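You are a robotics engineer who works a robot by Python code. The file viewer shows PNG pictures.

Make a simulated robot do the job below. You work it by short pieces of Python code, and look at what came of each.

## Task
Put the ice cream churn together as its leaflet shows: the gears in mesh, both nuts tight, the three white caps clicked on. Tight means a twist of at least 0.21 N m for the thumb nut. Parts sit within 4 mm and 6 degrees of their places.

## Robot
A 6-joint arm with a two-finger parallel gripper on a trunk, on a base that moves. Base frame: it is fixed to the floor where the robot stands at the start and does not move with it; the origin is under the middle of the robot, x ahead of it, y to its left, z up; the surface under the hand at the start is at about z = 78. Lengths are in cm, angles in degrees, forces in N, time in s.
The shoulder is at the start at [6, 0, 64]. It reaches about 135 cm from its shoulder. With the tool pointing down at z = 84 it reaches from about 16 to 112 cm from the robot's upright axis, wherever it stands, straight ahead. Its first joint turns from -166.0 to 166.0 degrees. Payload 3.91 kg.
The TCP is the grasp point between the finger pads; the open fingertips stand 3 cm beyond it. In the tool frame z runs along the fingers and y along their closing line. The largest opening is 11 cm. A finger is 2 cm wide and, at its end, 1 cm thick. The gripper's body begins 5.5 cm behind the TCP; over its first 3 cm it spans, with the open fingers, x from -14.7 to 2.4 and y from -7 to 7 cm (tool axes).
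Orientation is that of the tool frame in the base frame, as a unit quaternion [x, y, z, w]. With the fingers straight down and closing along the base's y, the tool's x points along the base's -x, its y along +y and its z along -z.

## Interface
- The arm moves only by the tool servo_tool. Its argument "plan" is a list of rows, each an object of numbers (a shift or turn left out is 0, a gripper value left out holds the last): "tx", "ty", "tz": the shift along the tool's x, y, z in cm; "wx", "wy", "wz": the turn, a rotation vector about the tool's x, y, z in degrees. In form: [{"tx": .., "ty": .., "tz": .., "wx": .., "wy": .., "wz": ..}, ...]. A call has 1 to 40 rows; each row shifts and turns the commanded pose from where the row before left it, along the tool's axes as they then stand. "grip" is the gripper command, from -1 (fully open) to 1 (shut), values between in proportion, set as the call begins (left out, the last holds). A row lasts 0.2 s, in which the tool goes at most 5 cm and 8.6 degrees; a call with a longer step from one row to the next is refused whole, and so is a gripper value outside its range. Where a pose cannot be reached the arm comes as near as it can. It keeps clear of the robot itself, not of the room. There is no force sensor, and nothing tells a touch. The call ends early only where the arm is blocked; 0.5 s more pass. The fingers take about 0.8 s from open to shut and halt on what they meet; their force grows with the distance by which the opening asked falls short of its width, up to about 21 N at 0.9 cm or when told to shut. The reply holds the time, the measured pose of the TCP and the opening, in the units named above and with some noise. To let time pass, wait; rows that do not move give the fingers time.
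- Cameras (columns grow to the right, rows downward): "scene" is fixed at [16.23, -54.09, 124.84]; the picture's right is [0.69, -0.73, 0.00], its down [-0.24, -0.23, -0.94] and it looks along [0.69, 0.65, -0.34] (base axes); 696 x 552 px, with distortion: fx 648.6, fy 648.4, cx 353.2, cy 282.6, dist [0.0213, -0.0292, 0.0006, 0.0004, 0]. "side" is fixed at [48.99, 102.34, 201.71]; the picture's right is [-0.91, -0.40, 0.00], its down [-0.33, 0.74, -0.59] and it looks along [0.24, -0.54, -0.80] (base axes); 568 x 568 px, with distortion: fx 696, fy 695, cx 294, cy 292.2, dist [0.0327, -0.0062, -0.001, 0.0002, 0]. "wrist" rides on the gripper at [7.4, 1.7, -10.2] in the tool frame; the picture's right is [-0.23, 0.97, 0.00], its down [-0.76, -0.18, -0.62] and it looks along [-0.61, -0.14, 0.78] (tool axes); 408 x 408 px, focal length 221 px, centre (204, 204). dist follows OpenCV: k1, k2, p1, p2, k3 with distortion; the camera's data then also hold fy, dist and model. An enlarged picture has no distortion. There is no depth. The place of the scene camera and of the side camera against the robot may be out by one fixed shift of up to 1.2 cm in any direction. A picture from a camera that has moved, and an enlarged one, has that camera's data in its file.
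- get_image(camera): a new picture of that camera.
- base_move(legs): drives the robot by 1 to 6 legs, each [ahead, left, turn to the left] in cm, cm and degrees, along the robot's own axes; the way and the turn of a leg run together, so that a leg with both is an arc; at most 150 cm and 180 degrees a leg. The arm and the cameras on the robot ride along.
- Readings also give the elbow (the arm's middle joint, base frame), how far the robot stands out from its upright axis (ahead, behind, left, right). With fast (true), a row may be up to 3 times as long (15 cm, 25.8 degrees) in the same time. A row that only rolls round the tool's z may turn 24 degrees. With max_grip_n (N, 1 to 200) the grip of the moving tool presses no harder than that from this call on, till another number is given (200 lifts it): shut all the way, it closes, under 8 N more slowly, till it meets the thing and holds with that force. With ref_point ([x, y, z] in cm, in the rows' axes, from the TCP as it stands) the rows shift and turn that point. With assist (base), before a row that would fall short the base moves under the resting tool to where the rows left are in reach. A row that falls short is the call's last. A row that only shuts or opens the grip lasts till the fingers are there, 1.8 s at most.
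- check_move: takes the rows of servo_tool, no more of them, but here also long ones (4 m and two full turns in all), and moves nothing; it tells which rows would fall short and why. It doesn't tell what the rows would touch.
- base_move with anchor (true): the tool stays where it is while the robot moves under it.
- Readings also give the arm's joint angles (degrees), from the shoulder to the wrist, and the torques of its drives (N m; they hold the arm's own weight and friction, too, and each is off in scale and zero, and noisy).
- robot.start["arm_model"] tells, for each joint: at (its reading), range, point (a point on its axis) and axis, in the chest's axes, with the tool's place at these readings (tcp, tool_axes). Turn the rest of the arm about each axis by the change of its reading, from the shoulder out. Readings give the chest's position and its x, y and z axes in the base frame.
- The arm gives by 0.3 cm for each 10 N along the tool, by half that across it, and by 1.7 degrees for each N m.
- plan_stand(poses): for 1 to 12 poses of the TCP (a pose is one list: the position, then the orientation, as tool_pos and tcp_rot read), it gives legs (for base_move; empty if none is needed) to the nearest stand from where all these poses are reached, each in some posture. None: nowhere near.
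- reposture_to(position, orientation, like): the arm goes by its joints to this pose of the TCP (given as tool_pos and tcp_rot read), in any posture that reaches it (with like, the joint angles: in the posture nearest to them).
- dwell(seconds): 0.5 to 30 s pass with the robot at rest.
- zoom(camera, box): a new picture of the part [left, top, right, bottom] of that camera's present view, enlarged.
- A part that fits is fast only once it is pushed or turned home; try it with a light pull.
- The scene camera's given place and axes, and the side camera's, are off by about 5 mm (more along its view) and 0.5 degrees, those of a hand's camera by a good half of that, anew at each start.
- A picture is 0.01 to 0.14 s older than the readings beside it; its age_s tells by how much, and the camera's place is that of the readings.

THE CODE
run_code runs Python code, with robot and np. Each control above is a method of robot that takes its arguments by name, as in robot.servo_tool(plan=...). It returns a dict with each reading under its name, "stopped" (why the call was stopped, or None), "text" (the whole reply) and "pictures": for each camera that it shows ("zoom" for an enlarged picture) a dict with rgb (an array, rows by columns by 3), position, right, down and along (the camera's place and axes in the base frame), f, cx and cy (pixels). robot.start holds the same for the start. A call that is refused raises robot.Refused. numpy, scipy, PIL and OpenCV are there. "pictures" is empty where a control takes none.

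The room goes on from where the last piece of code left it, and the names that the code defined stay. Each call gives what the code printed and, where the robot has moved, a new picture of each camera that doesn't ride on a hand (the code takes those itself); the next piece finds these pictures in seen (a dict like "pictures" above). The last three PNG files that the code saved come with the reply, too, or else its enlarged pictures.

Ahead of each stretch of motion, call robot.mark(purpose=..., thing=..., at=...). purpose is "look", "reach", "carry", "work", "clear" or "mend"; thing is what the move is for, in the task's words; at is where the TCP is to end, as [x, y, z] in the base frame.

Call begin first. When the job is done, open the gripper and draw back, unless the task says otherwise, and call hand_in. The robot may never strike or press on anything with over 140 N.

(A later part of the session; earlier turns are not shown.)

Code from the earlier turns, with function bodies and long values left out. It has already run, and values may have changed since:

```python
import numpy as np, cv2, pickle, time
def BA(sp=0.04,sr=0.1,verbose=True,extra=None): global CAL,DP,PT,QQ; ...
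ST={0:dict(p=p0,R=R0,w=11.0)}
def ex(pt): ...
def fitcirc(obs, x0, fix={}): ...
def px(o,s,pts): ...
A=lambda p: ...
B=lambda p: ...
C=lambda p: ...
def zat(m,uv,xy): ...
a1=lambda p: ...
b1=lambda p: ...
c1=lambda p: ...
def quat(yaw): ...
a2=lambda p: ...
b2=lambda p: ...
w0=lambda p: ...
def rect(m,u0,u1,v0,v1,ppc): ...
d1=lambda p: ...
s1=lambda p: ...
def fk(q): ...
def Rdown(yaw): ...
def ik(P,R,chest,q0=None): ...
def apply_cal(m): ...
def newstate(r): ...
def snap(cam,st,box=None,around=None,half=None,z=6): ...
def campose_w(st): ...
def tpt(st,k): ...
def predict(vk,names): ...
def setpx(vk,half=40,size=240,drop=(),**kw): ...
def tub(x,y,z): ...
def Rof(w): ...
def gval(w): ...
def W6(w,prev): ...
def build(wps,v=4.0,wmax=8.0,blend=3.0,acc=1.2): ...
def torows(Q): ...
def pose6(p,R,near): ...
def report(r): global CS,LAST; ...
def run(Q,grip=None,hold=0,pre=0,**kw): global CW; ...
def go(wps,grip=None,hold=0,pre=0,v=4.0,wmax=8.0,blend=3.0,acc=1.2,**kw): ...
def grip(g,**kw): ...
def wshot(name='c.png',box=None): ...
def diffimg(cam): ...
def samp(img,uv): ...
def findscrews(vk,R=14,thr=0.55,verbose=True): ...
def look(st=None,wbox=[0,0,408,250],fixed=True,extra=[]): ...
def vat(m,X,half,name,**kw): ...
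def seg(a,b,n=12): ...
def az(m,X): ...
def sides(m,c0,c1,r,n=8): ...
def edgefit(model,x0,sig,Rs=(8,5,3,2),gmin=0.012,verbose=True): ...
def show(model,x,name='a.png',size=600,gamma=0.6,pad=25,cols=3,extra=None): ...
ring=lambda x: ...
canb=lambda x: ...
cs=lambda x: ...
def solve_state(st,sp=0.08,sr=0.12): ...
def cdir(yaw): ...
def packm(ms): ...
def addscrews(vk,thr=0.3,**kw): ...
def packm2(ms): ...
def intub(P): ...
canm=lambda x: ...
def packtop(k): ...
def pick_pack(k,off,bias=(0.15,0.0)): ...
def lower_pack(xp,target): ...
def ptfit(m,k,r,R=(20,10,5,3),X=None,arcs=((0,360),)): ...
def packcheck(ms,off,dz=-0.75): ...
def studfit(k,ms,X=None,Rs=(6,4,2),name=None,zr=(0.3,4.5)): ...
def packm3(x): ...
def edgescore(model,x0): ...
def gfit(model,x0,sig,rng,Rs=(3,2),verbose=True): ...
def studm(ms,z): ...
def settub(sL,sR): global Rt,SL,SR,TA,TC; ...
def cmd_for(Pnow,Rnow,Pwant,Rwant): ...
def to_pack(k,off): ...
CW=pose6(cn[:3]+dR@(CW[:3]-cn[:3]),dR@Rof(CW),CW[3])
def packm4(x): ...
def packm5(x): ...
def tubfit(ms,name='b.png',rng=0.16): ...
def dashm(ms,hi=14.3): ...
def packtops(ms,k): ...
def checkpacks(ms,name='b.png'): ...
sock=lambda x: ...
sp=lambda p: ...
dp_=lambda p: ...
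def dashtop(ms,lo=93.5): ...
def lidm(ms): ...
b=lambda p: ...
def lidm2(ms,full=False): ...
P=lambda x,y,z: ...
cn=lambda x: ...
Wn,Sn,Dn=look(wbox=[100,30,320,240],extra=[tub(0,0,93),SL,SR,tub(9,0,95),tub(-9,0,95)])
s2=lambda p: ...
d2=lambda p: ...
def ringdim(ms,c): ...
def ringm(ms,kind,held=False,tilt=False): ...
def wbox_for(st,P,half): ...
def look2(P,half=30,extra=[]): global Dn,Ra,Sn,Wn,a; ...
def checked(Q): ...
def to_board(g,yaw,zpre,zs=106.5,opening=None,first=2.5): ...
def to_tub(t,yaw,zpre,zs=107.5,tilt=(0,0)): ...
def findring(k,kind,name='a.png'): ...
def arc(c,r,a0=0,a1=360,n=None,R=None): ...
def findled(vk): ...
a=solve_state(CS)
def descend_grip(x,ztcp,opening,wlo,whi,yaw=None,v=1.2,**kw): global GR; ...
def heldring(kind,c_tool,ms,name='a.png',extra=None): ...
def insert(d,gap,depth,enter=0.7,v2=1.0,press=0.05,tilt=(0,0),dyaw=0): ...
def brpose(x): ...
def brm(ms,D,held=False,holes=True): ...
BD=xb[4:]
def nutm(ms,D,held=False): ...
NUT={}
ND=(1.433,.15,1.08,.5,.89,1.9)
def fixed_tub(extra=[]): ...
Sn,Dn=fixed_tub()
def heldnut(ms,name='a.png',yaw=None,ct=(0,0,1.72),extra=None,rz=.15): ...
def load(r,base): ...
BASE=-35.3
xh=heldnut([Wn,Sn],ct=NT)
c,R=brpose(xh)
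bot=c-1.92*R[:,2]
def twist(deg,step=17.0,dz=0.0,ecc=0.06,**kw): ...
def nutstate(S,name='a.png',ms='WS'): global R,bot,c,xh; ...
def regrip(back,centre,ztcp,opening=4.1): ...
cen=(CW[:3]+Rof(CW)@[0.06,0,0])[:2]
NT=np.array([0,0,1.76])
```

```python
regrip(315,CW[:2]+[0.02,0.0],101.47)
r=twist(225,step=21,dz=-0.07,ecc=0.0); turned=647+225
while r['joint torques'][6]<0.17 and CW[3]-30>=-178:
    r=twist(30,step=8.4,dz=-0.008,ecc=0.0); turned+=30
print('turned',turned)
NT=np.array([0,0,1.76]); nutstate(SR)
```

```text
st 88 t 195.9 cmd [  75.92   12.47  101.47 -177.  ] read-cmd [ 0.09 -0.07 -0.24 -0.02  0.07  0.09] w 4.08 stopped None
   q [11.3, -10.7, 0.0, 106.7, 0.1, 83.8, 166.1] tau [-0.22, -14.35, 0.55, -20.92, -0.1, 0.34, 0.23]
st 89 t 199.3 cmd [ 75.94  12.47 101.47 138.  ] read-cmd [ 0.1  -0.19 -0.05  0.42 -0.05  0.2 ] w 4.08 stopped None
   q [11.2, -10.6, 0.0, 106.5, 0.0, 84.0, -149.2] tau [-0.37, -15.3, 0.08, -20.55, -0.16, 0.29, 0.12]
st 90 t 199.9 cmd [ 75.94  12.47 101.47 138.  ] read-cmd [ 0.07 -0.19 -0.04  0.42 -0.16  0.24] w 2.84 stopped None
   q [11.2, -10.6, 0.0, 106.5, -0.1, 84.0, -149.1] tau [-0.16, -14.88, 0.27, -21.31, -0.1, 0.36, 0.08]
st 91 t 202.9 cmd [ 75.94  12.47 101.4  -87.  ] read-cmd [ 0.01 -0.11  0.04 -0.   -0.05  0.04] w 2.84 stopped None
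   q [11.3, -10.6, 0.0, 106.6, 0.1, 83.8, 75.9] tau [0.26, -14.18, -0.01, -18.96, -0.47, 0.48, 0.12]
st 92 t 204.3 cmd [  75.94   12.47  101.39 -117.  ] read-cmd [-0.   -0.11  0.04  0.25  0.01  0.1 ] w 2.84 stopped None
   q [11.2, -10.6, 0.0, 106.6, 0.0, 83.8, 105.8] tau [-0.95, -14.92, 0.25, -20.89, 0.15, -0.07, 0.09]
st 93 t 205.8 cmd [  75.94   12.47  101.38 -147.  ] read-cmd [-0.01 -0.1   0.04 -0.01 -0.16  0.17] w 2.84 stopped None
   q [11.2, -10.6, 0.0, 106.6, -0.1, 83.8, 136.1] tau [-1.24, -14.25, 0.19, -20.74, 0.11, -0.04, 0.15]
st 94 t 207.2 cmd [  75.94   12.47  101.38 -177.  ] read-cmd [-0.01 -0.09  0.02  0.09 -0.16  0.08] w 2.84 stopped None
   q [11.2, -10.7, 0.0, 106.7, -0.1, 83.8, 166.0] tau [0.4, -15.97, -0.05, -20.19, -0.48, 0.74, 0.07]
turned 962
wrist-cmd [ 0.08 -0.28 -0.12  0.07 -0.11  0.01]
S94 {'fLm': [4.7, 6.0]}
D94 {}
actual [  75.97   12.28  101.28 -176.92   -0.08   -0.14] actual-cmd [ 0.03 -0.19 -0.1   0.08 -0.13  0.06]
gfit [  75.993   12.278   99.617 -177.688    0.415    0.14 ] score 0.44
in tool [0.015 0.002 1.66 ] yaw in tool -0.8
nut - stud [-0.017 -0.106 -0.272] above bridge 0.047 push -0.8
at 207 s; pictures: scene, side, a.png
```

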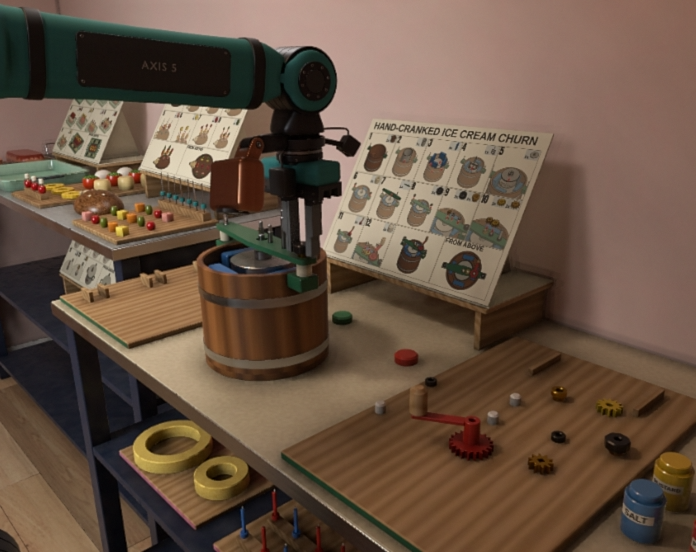

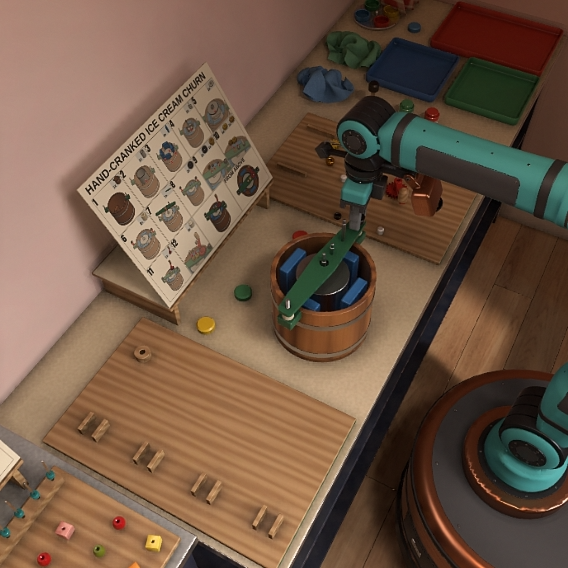

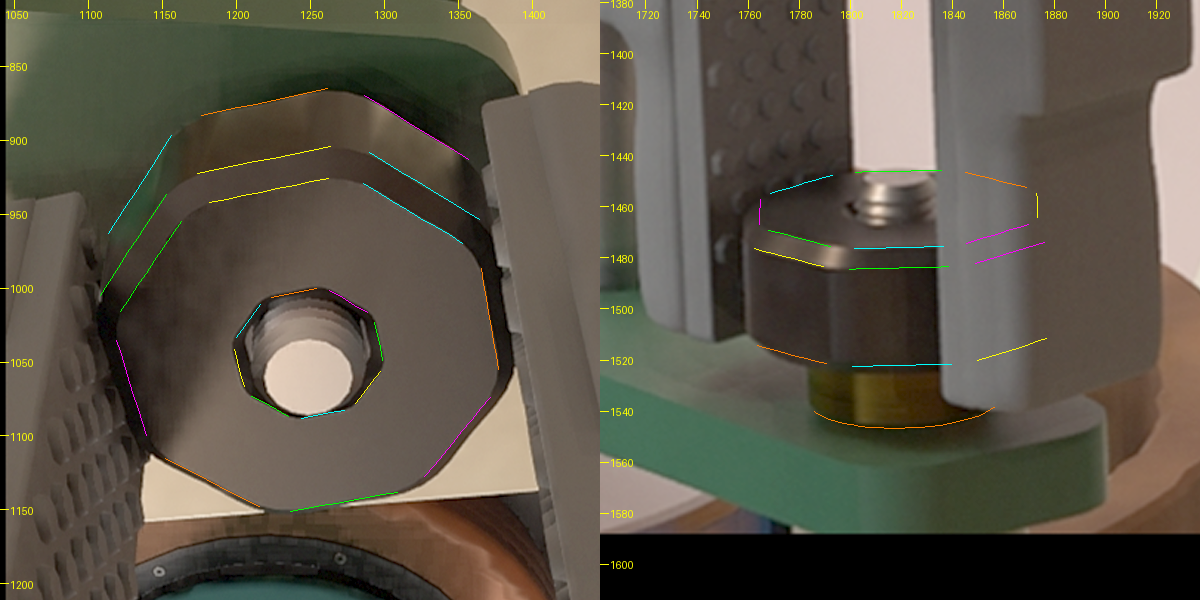

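```python
regrip(270,CW[:2]+[0.0,0.02],101.38)
r=twist(60,step=15,dz=-0.02,ecc=0.0); turned+=60
while r['joint torques'][6]<0.22 and CW[3]-25>=-178:
    r=twist(25,step=8.4,dz=-0.006,ecc=0.0); turned+=25
print('turned',turned)
NT=np.array([0,0,1.72]); nutstate(SR)
```

```text
st 95 t 207.7 cmd [  75.94   12.47  101.38 -177.  ] read-cmd [ 0.06 -0.18 -0.08 -0.02 -0.16  0.08] w 4.11 stopped None
   q [11.2, -10.7, 0.0, 106.7, -0.1, 83.8, 166.0] tau [-0.46, -14.36, 0.71, -21.44, -0.08, 0.36, -0.01]
st 96 t 210.8 cmd [ 75.94  12.49 101.38  93.  ] read-cmd [ 0.06 -0.22 -0.22  0.4  -0.05  0.04] w 4.11 stopped None
   q [11.3, -10.7, 0.0, 106.9, 0.0, 83.6, -104.3] tau [-0.3, -13.94, 0.11, -21.36, 0.06, 0.19, 0.09]
st 97 t 211.3 cmd [ 75.94  12.49 101.38  93.  ] read-cmd [ 0.1  -0.09 -0.26  0.4  -0.05  0.04] w 2.81 stopped None
   q [11.2, -10.7, 0.0, 106.8, 0.0, 83.6, -104.3] tau [0.91, -15.27, 0.1, -20.03, 0.07, 0.47, 0.01]
st 98 t 212.9 cmd [ 75.94  12.49 101.36  33.  ] read-cmd [ 0.12 -0.09 -0.26 -0.01 -0.27  0.13] w 2.81 stopped None
   q [11.1, -10.7, 0.0, 106.8, -0.2, 83.6, -43.8] tau [-1.36, -15.85, 0.9, -23.16, 0.24, -0.05, 0.11]
st 99 t 214.0 cmd [ 75.94  12.49 101.35   8.  ] read-cmd [ 0.13 -0.1  -0.26  0.15 -0.16  0.08] w 2.81 stopped None
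   q [11.2, -10.6, 0.0, 106.8, -0.1, 83.6, -19.0] tau [0.68, -15.95, 0.13, -23.23, -0.48, -0.49, 0.06]
st 100 t 215.0 cmd [ 75.94  12.49 101.35 -17.  ] read-cmd [ 0.13 -0.11 -0.26 -0.02 -0.18  0.1 ] w 2.81 stopped None
   q [11.2, -10.6, 0.0, 106.8, -0.1, 83.6, 6.1] tau [0.43, -15.39, 0.18, -23.91, -0.08, -1.08, 0.07]
st 101 t 216.0 cmd [ 75.94  12.49 101.34 -42.  ] read-cmd [ 0.13 -0.12 -0.26  0.67 -0.01  0.31] w 2.81 stopped None
   q [11.2, -10.6, 0.0, 106.8, 0.0, 83.7, 30.4] tau [-1.1, -16.8, 0.38, -24.38, 0.31, -0.31, 0.34]
turned 1097
wrist-cmd [ 0.27 -0.12 -0.17  0.74 -0.05  0.28]
S101 {'fRp': [-0.4, -0.1], 'fRm': [-0.4, -0.2]}
D101 {'led': [1.1, 0.2], 'sD': [0.9, 0.0]}
actual [ 76.05  12.36 101.09 -41.29   0.02   0.07] actual-cmd [ 0.11 -0.13 -0.25  0.71 -0.03  0.27]
gfit [ 76.045  12.354  99.493 -41.666  -0.267  -0.097] score 0.38
in tool [-0.003 -0.01   1.594] yaw in tool -0.4
nut - stud [ 0.035 -0.031 -0.396] above bridge -0.077 push -5.8
at 216 s; pictures: scene, side, a.png
```

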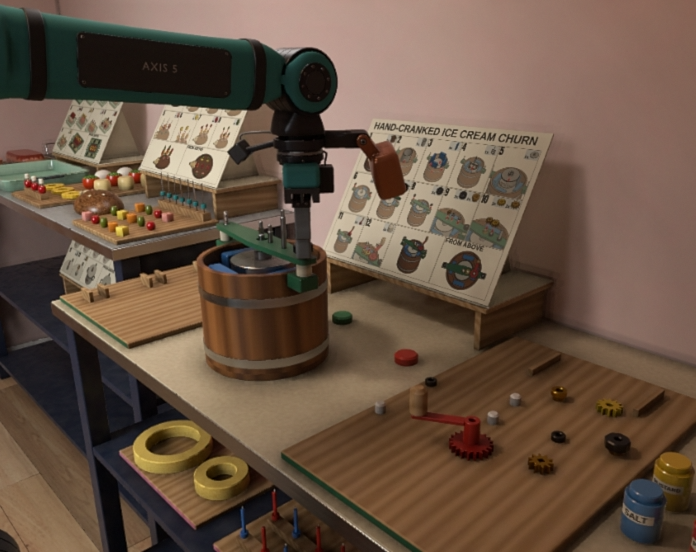

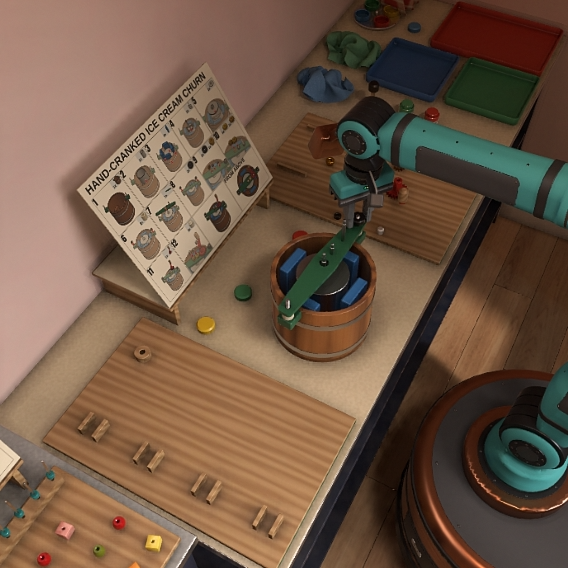

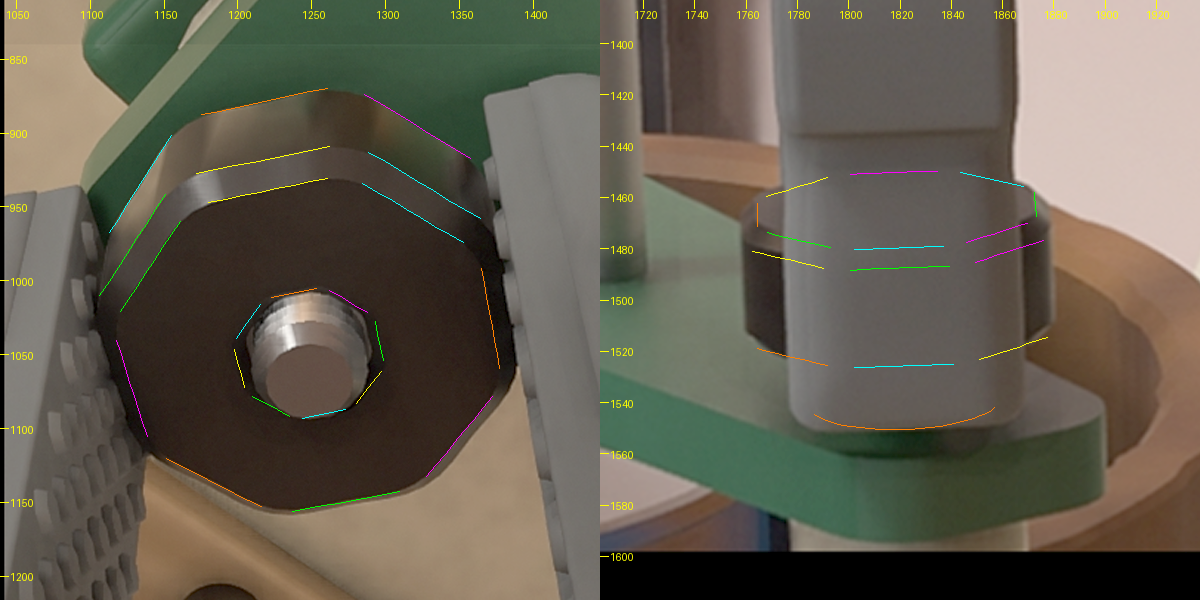

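```python
free=[ST[s]['r']['joint torques'][6] for s in ST if 'r' in ST[s] and s<101]; T0=np.mean(free); print('free mean %.3f sd %.3f'%(T0,np.std(free)))
def t7(n=3):
    v=[robot.dwell(seconds=0.5) for i in range(n)]; t=[q['joint torques'][6] for q in v]; print(t,[q['joint angles'][6] for q in v],'net %.3f'%(np.mean(t)-T0)); return np.mean(t)-T0
t7(3)
```

```text
free mean 0.068 sd 0.059
[0.27, 0.21, 0.28] [30.6, 30.7, 30.7] net 0.185
at 217 s; pictures: scene, side
```

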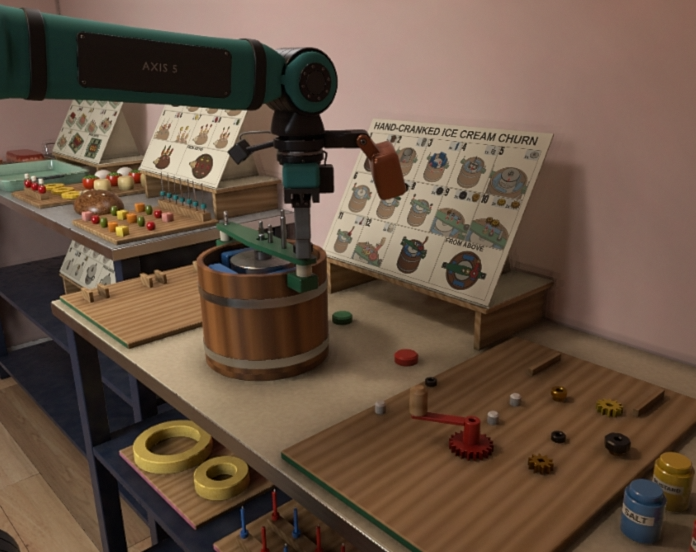

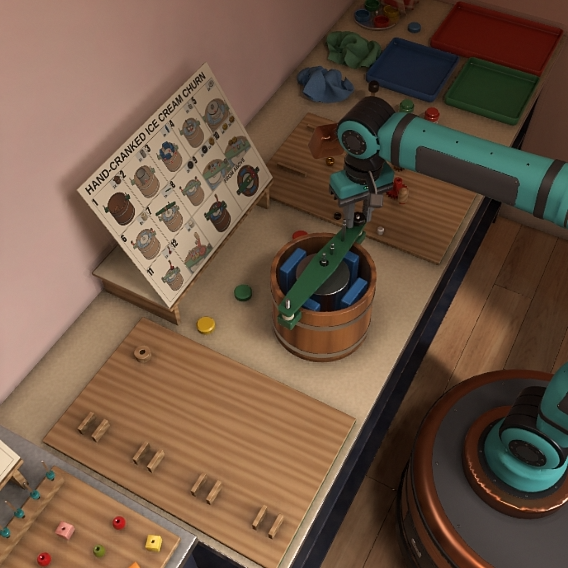

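```python
r=twist(10,step=4,ecc=0.0); turned+=10
t7(2)
nutstate(SR)
```

```text
st 102 t 218.9 cmd [ 75.94  12.49 101.34 -52.  ] read-cmd [ 0.13 -0.13 -0.25  0.92  0.05  0.41] w 2.82 stopped None
   q [11.3, -10.6, 0.0, 106.7, 0.1, 83.8, 40.1] tau [1.09, -19.64, 0.02, -25.74, -0.31, 0.02, 0.46]
[0.33, 0.29] [40.2, 40.2] net 0.242
wrist-cmd [ 0.25 -0.07 -0.39  0.79  0.13  0.52]
S102 {'fRp': [-1.1, -0.1], 'fRm': [-0.9, -0.1]}
D102 {}
actual [ 76.08  12.41 101.08 -51.14   0.12   0.25] actual-cmd [ 0.14 -0.08 -0.26  0.86  0.07  0.45]
gfit [ 76.072  12.403  99.468 -49.063  -0.252  -0.197] score 0.38
in tool [-0.003 -0.009  1.612] yaw in tool 2.1
nut - stud [ 0.062  0.018 -0.421] above bridge -0.102 push -9.9
at 220 s; pictures: scene, side, a.png
```

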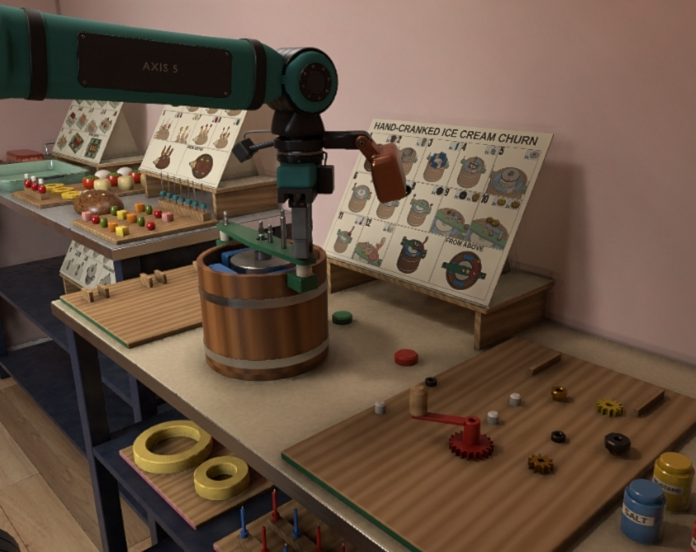

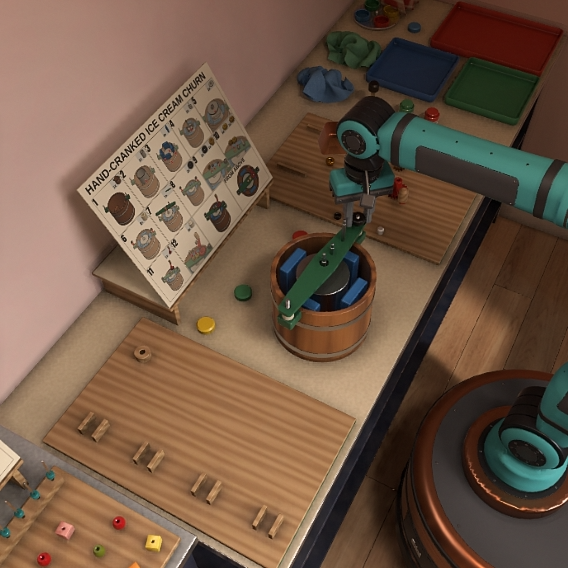

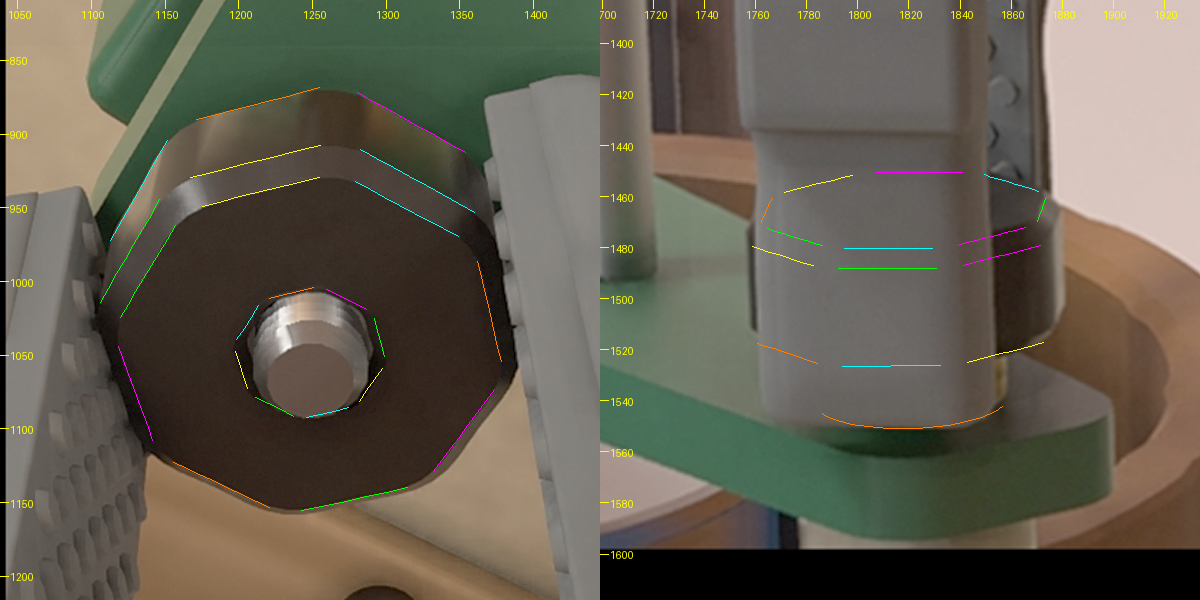

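```python
r=twist(6,step=3,ecc=0.0,dz=-0.2); turned+=6
t7(1)
nutstate(SR)
```

```text
st 103 t 220.7 cmd [ 75.94  12.49 101.14 -58.  ] read-cmd [ 0.09 -0.1  -0.02  0.93  0.36  0.24] w 2.87 stopped None
   q [11.4, -10.7, 0.0, 106.8, 0.3, 83.8, 45.9] tau [0.89, -16.61, 0.6, -22.84, -0.66, 0.36, 0.39]
[0.31] [46.1] net 0.242
wrist-cmd [ 0.27 -0.06 -0.01  0.81  0.33  0.33]
S103 {'fRp': [-1.3, 0.1], 'fRm': [-1.1, -0.2]}
D103 {}
actual [ 76.04  12.43 101.11 -57.12   0.4    0.07] actual-cmd [ 0.09 -0.06 -0.03  0.88  0.35  0.27]
gfit [ 76.059  12.406  99.511 -49.6    -0.042  -0.135] score 0.39
in tool [-0.044 -0.     1.601] yaw in tool 7.5
nut - stud [ 0.048  0.021 -0.378] above bridge -0.059 push -4.1
at 221 s; pictures: scene, side, a.png
```

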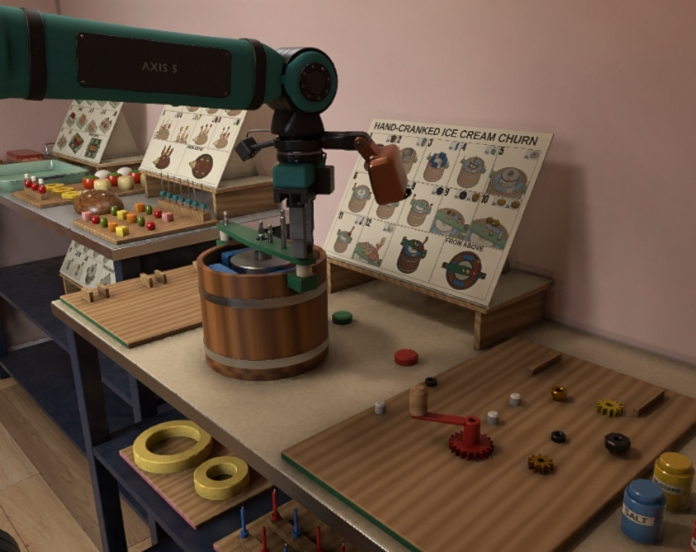

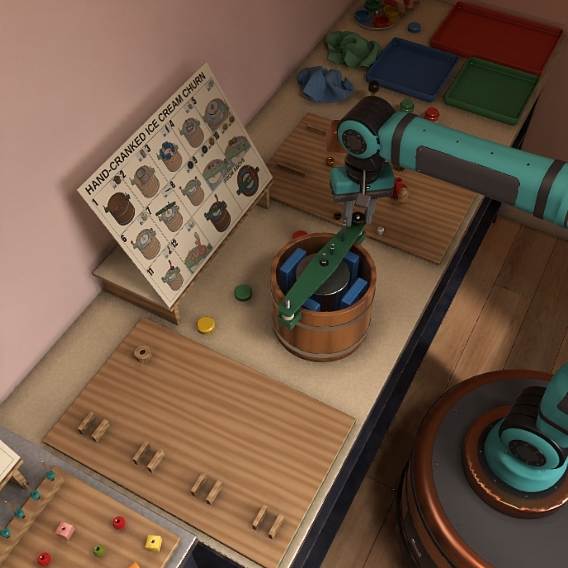

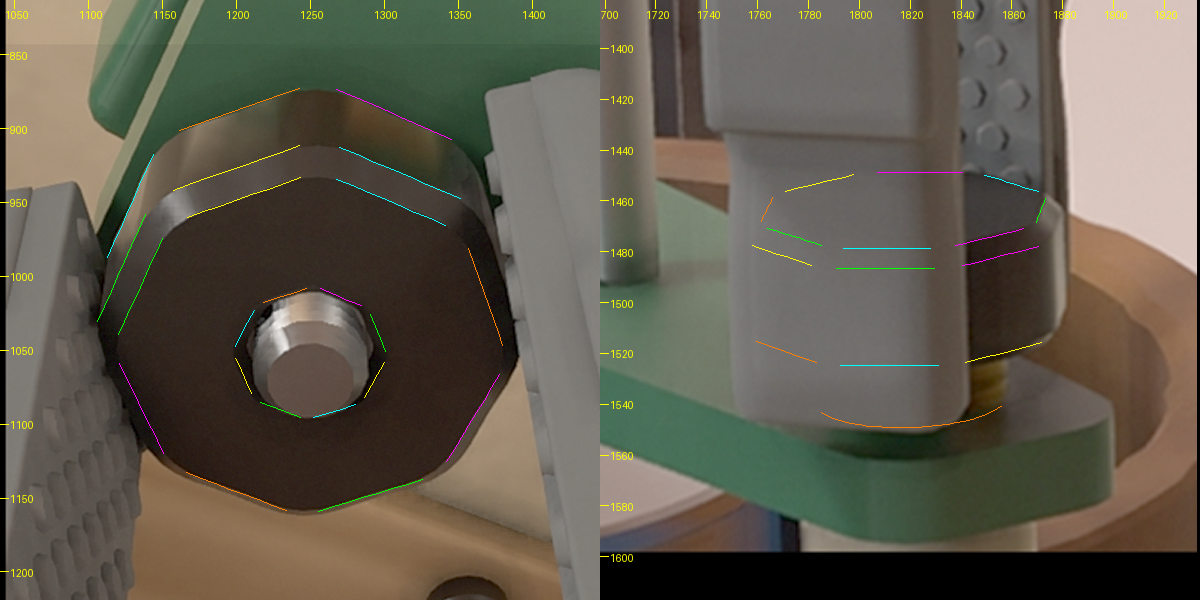

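```python
import inspect
from PIL import Image
for cam,nm in (('scene','a.png'),('side','b.png'),('wrist','c.png')):
    p=robot.get_image(camera=cam)['pictures'][cam]['rgb']
    Image.fromarray(p).resize((int(p.shape[1]*1.8),int(p.shape[0]*1.8)),Image.LANCZOS).save(nm)
print({k:v for k,v in LAST.items() if k not in('pictures','text')})
```

```text
{'stopped': None, 'time': 220.7, 'tool_pos': [76.03, 12.39, 101.12], 'tcp_rot': [0.478, 0.879, 0.003, -0.002], 'width': 2.87, 'joint angles': [11.4, -10.7, 0.0, 106.8, 0.3, 83.8, 45.9], 'joint torques': [0.89, -16.61, 0.6, -22.84, -0.66, 0.36, 0.39], 'elbow': [21.94, 22.98, 123.27], "joints allow a turn about the tool's z of": [120.0, -210.0], 'robot x, y, heading': [22.42, 21.35, 0.4], 'stands out': [65.6, 30.5, 30.5, 30.5], 'chest position': [28.22, 21.48, 63.96], 'chest axes': [[1.0, 0.0055, -0.0024], [-0.0055, 1.0, 0.0001], [0.0024, -0.0001, 1.0]]}
at 221 s; pictures: a.png, b.png, c.png
```

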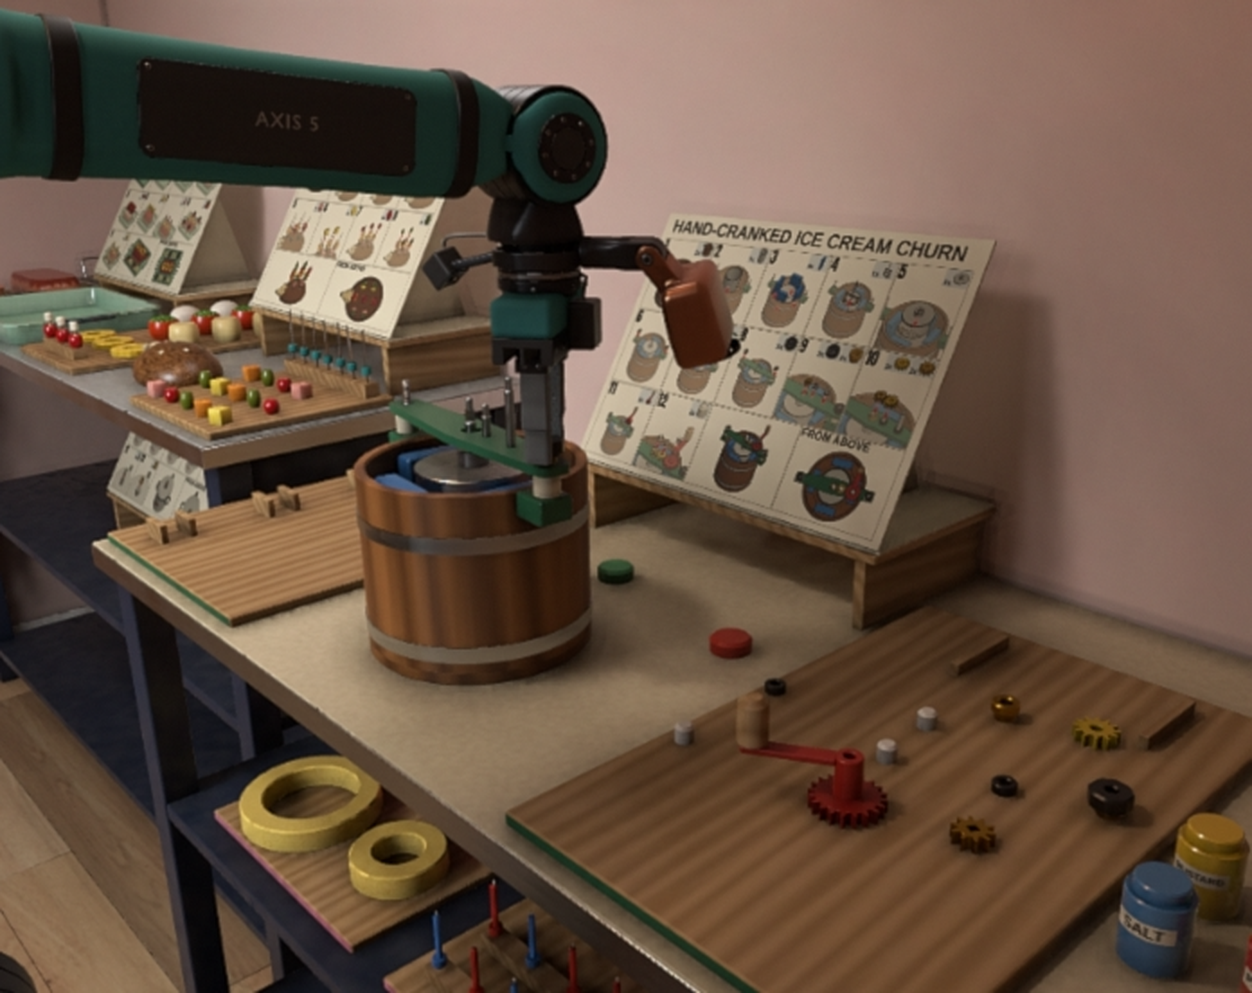

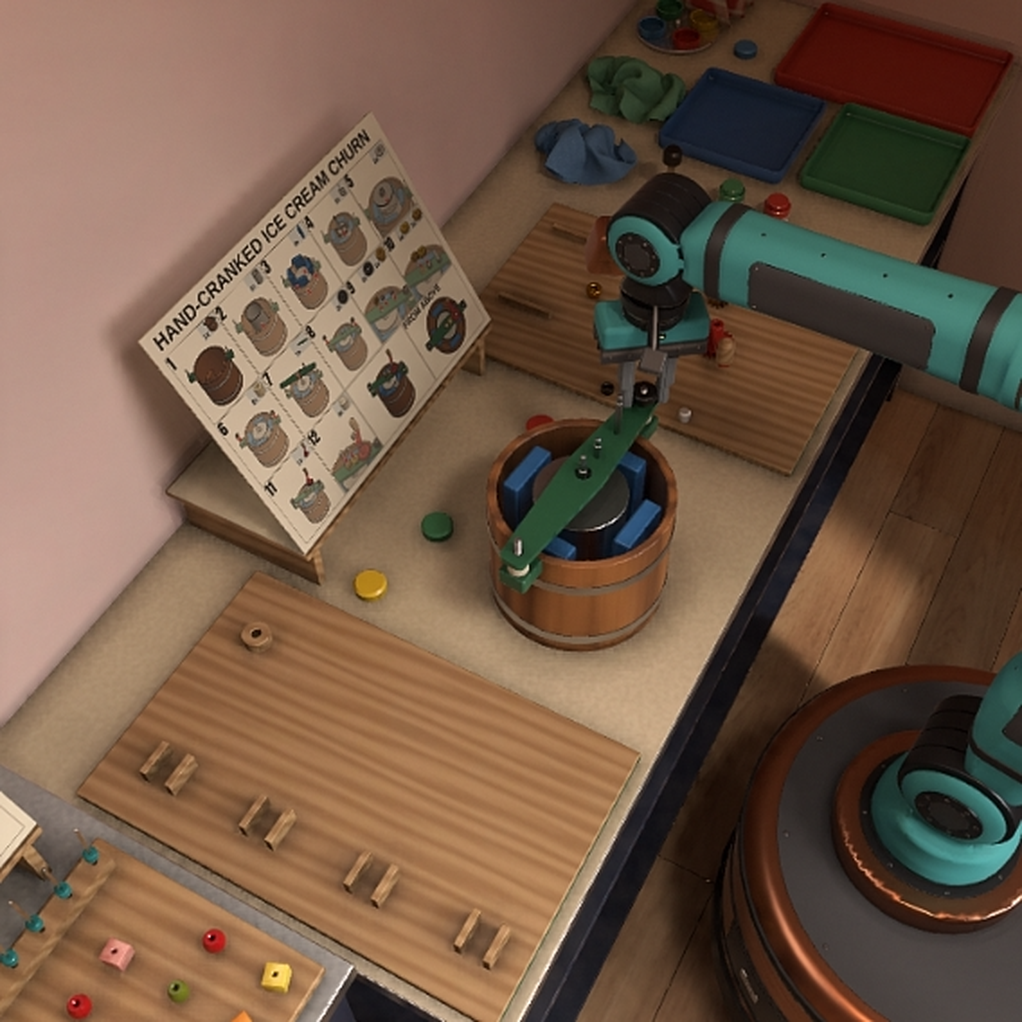

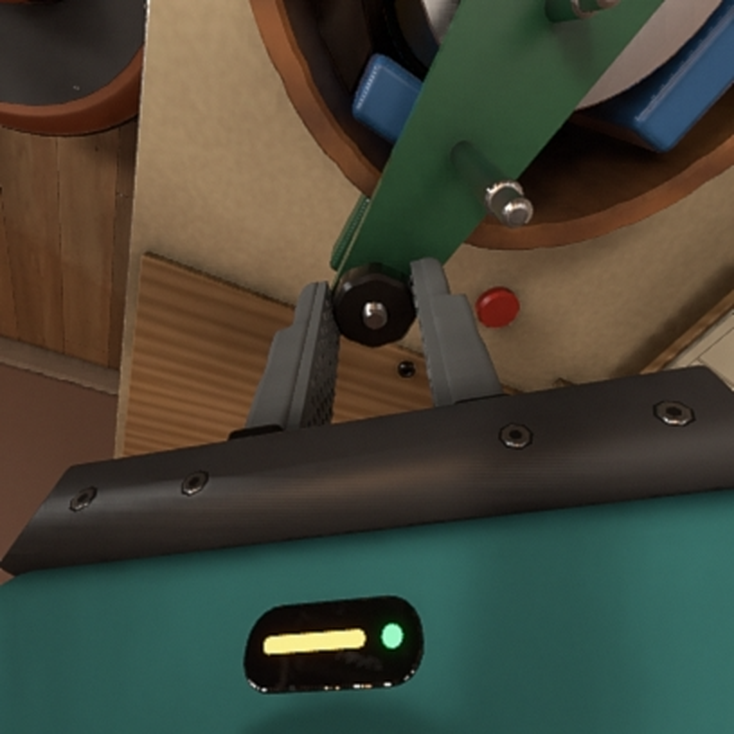

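```python
robot.mark(purpose='clear',thing='first thumb nut',at=[76.0,12.4,105.0])
grip(gval(4.3))
g=NUT['nut2'][:3]
robot.mark(purpose='reach',thing='second thumb nut',at=[float(g[0]),float(g[1]),82.72])
x0,y0=CW[0],CW[1]
Q=build([((x0,y0,105.5,-58,0,0),2.2),((x0+1.2,y0-5,106.0,-48,0,0),4.0),((g[0],g[1],90.0,33,0,0),4.5),((g[0],g[1],85.0,33,0,0),2.5)],v=4.5,wmax=8.2,blend=2.0)
print(len(Q)); r=run(checked(Q))
look2([g,g-[0,0,2]],half=40)
f=nutm([Wn,Sn],ND); x=gfit(f,[*g,-12,0,0],[.2,.2,.05,3,.05,.05],{0:(.21,.03),1:(.21,.03)},Rs=(5,3,2)); show(f,x,'a.png',size=600,pad=60); print(x,a)
```

```text
st 104 t 222.4 cmd [ 75.94  12.49 101.14 -58.  ] read-cmd [ 0.08 -0.14 -0.08  0.36  0.26  0.29] w 4.27 stopped None
   q [11.4, -10.5, 0.0, 106.8, 0.3, 83.8, 46.6] tau [-0.23, -14.94, 0.3, -21.18, -0.11, 0.01, 0.07]
18
st 105 t 226.8 cmd [ 86.94 -30.47  85.    33.  ] read-cmd [ 0.32 -0.11 -0.21  0.24  0.22  0.07] w 4.27 stopped None
   q [41.8, 20.3, 0.0, 87.4, 0.1, 72.1, -74.7] tau [-0.16, -46.24, 0.26, -20.37, 0.09, 0.2, 0.06]
wrist-cmd [ 0.37 -0.09 -0.22  0.15  0.09  0.09]
S105 {}
D105 {'fLm': [-1.9, 1.9]}
actual [ 87.3  -30.53  84.74  33.2    0.16   0.08] actual-cmd [ 0.36 -0.06 -0.26  0.2   0.16  0.08]
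gfit [ 86.898 -30.453  81.028 -12.126   0.005  -0.001] score 0.49
[ 86.898 -30.453  81.028 -12.126   0.005  -0.001] [ 87.299 -30.527  84.742  33.204   0.157   0.077]
at 227 s; pictures: scene, side, a.png
```

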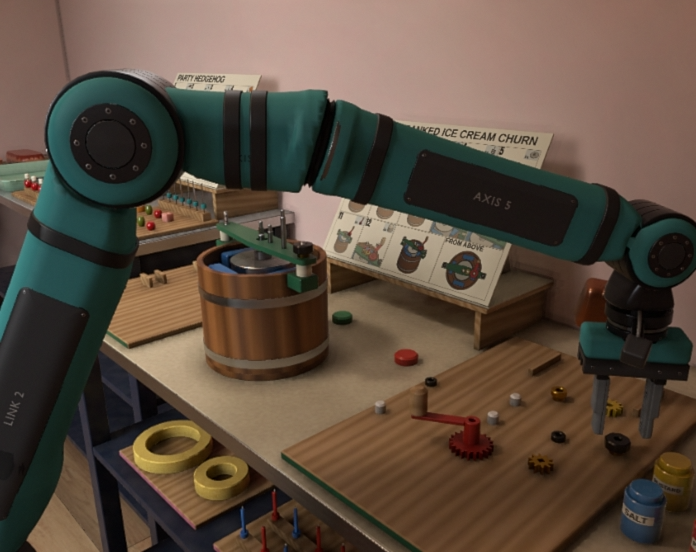

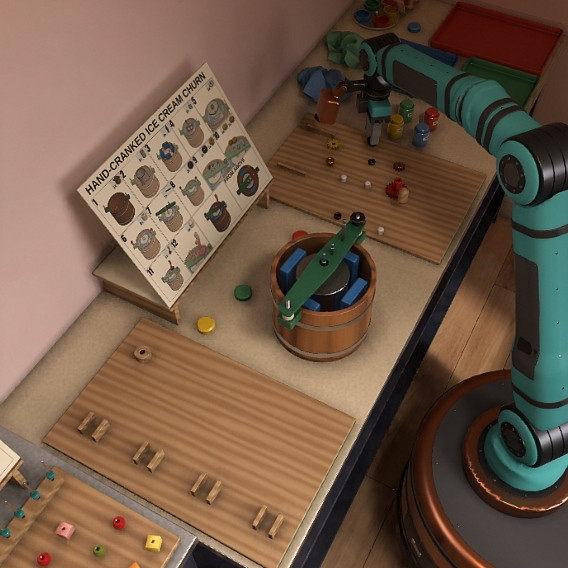

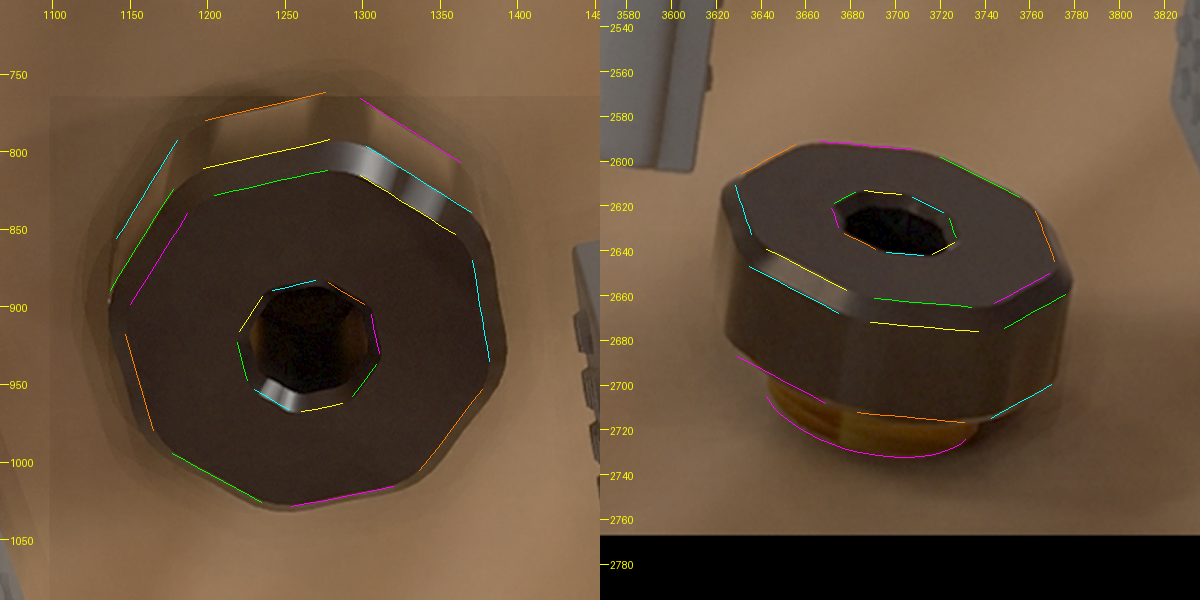

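```python
xn2=x.copy()
St,Dt=fixed_tub()
f=studm([St,Dt],99.889); xs=gfit(f,SL[:2],[.3,.3],{0:(.2,.04),1:(.2,.04)}); show(f,xs,'a.png',size=500,pad=40)
f=brm([St,Dt],BD); xb=gfit(f,[78.145,24.293,97.65,-9.95,0,0],[.2,.2,.1,.5,.2,.2],{0:(.12,.04),1:(.12,.04)}); show(f,xb,'b.png',size=900,pad=30,cols=2)
f=nutm([St,Dt],ND); xn1=gfit(f,[*SR[:2],99.57,-49.6,0,0],[.2,.2,.1,3,.1,.1],{0:(.12,.04),1:(.12,.04)}); show(f,xn1,'c.png',size=500,pad=40)
print(xs,SL,xb,xn1,SR)
```

```text
gfit [80.262 36.391] score 0.68
gfit [78.173 24.281 97.643 -9.881 -0.018 -0.062] score 0.47
gfit [ 76.042  12.376  99.538 -49.703  -0.001   0.01 ] score 0.56
[80.262 36.391] [80.268 36.41  99.889] [78.173 24.281 97.643 -9.881 -0.018 -0.062] [ 76.042  12.376  99.538 -49.703  -0.001   0.01 ] [76.01  12.385 99.889]
at 227 s; pictures: a.png, b.png, c.png
```

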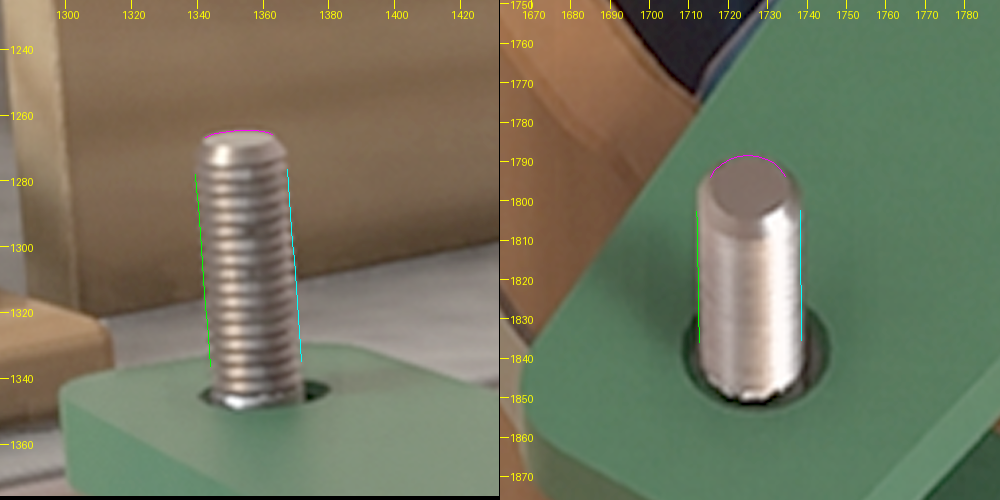

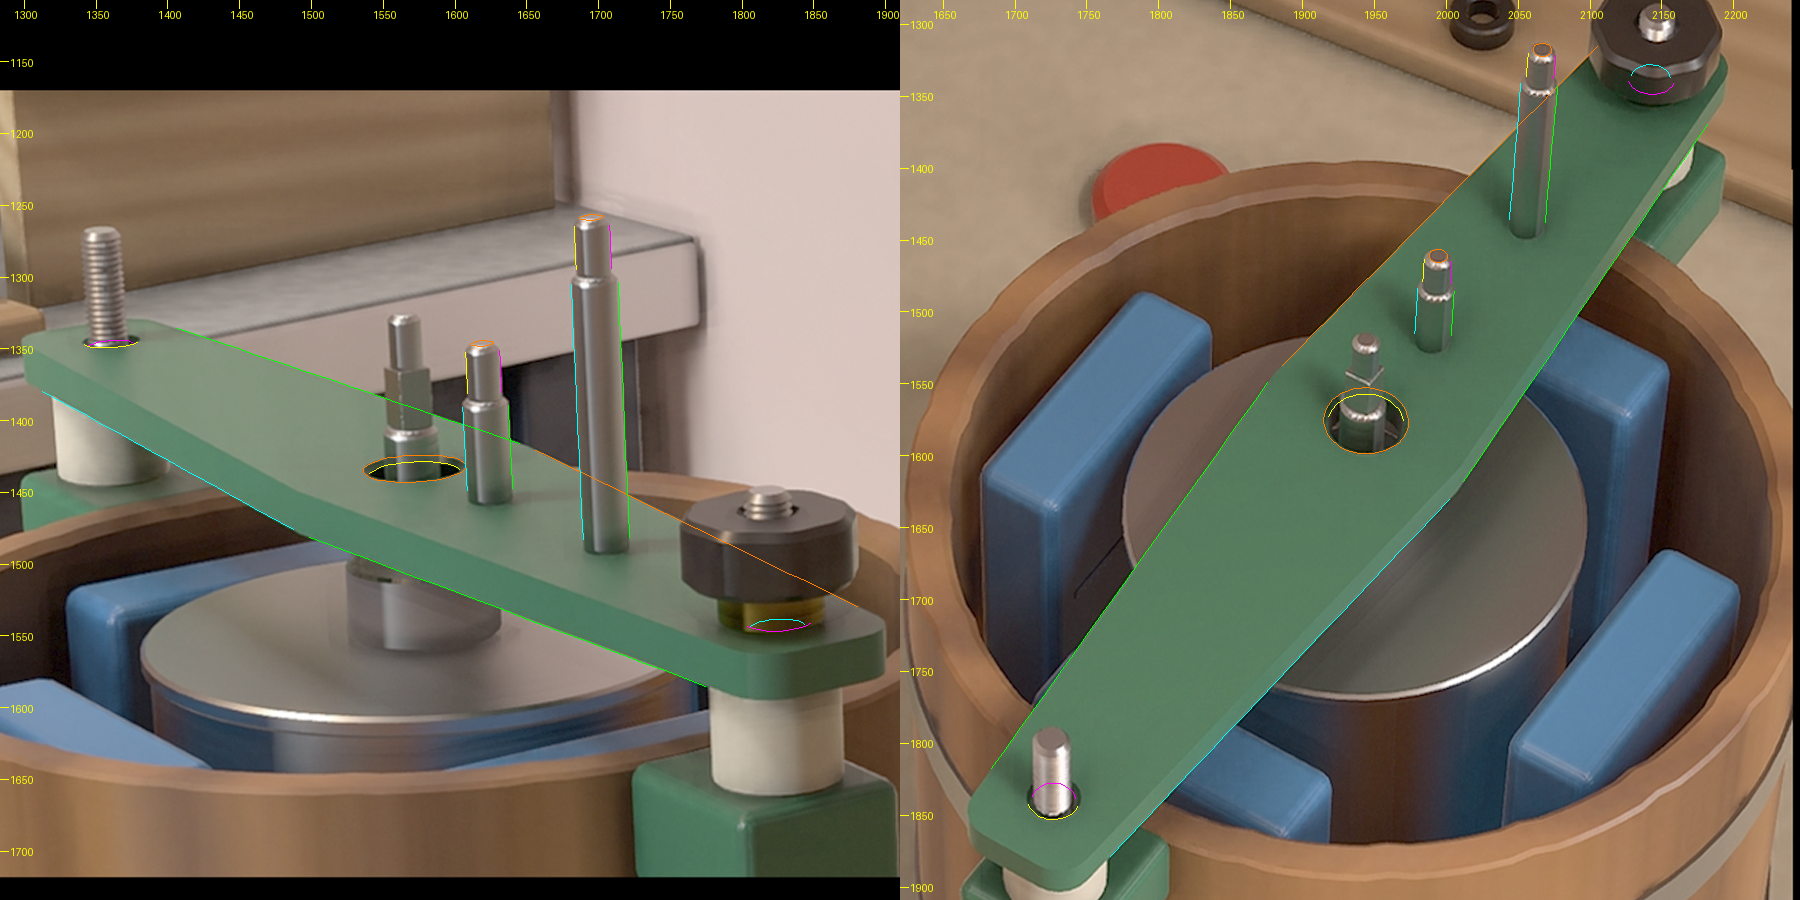

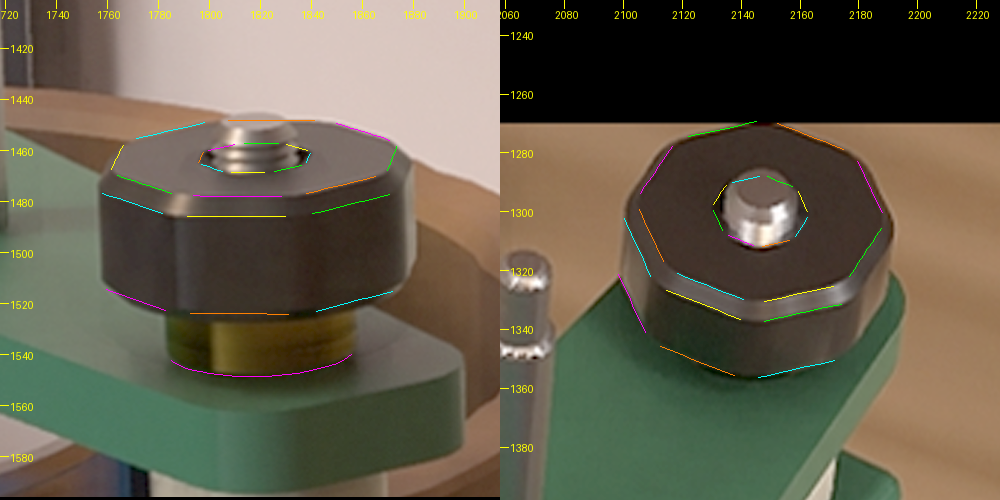

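```python
SL=np.array([xs[0],xs[1],99.889]); SR=np.array([xn1[0],xn1[1],99.889])
r=descend_grip(xn2[:2],82.73,4.3,2.7,2.95,yaw=32.9)
robot.mark(purpose='carry',thing='second thumb nut',at=[float(SL[0]),float(SL[1]),101.5])
x0,y0=CW[0],CW[1]
Q=build([((x0,y0,87.0,CW[3],0,0),2.5),((x0-1.5,y0+14,102.0,39,0,0),4.5),((SL[0]+2.6,10,108.0,49,0,0),4.5),((SL[0],SL[1],107.5,60,-.1,-.2),4.5),((SL[0],SL[1],104.0,60,-.1,-.2),1.5)],v=4.5,wmax=8.2,blend=2.5)
print(len(Q)); r=run(checked(Q))
BASE=r['joint torques'][1]+r['joint torques'][3]; print(BASE)
look2([SL,SL+[0,0,2.5],SL-[0,0,2]],half=35)
xh=heldnut([Wn,Sn]); c,R=brpose(xh); bot=c-1.92*R[:,2]; print('bottom - stud',bot-SL)
f=studm([Sn,Dn],99.889); xs=gfit(f,SL[:2],[.3,.3],{0:(.12,.04),1:(.12,.04)}); show(f,xs,'b.png',size=500,pad=60)
```

```text
st 106 t 227.8 cmd [ 86.54 -30.39  82.99  32.7 ] read-cmd [ 0.19 -0.1  -0.32  0.55  0.41  0.03] w 4.27 stopped None
   q [42.0, 20.5, 0.0, 89.5, 0.1, 69.9, -74.9] tau [-0.29, -45.3, 0.42, -19.92, 0.12, 0.1, 0.09]
st 107 t 228.3 cmd [ 86.54 -30.39  82.99  32.7 ] read-cmd [ 0.2  -0.12 -0.29  0.41  0.38  0.14] w 2.83 stopped None
   q [42.0, 20.5, 0.0, 89.4, 0.1, 70.1, -74.8] tau [0.05, -46.02, 0.04, -20.45, 0.03, 0.18, 0.17]
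24
st 108 t 234.1 cmd [ 80.26  36.39 104.    60.  ] read-cmd [ 0.09 -0.27 -0.13  0.    0.2   0.26] w 2.83 stopped None
   q [-15.3, -5.5, 0.0, 99.0, 0.1, 86.3, -44.3] tau [0.12, -20.36, 0.64, -21.63, 0.01, 0.15, 0.04]
-41.989999999999995
wrist-cmd [-0.07 -0.06 -0.1   0.08  0.21  0.33]
S108 {'led': [-4.4, -0.9], 'sA': [-4.9, -1.3], 'sB': [-5.0, -1.3], 'sC': [-4.9, -1.4], 'sD': [-5.0, -1.6]}
D108 {}
actual [ 80.27  36.22 103.9   60.03   0.09   0.07] actual-cmd [ 0.01 -0.17 -0.1   0.03  0.19  0.27]
gfit [ 80.363  36.209 102.313  60.977   0.237  -0.54 ] score 0.37
in tool [-0.033 -0.091  1.589] yaw in tool 0.9
bottom - stud [ 0.119 -0.174  0.504]
gfit [80.253 36.393] score 0.45
at 234 s; pictures: scene, side, a.png, b.png
```

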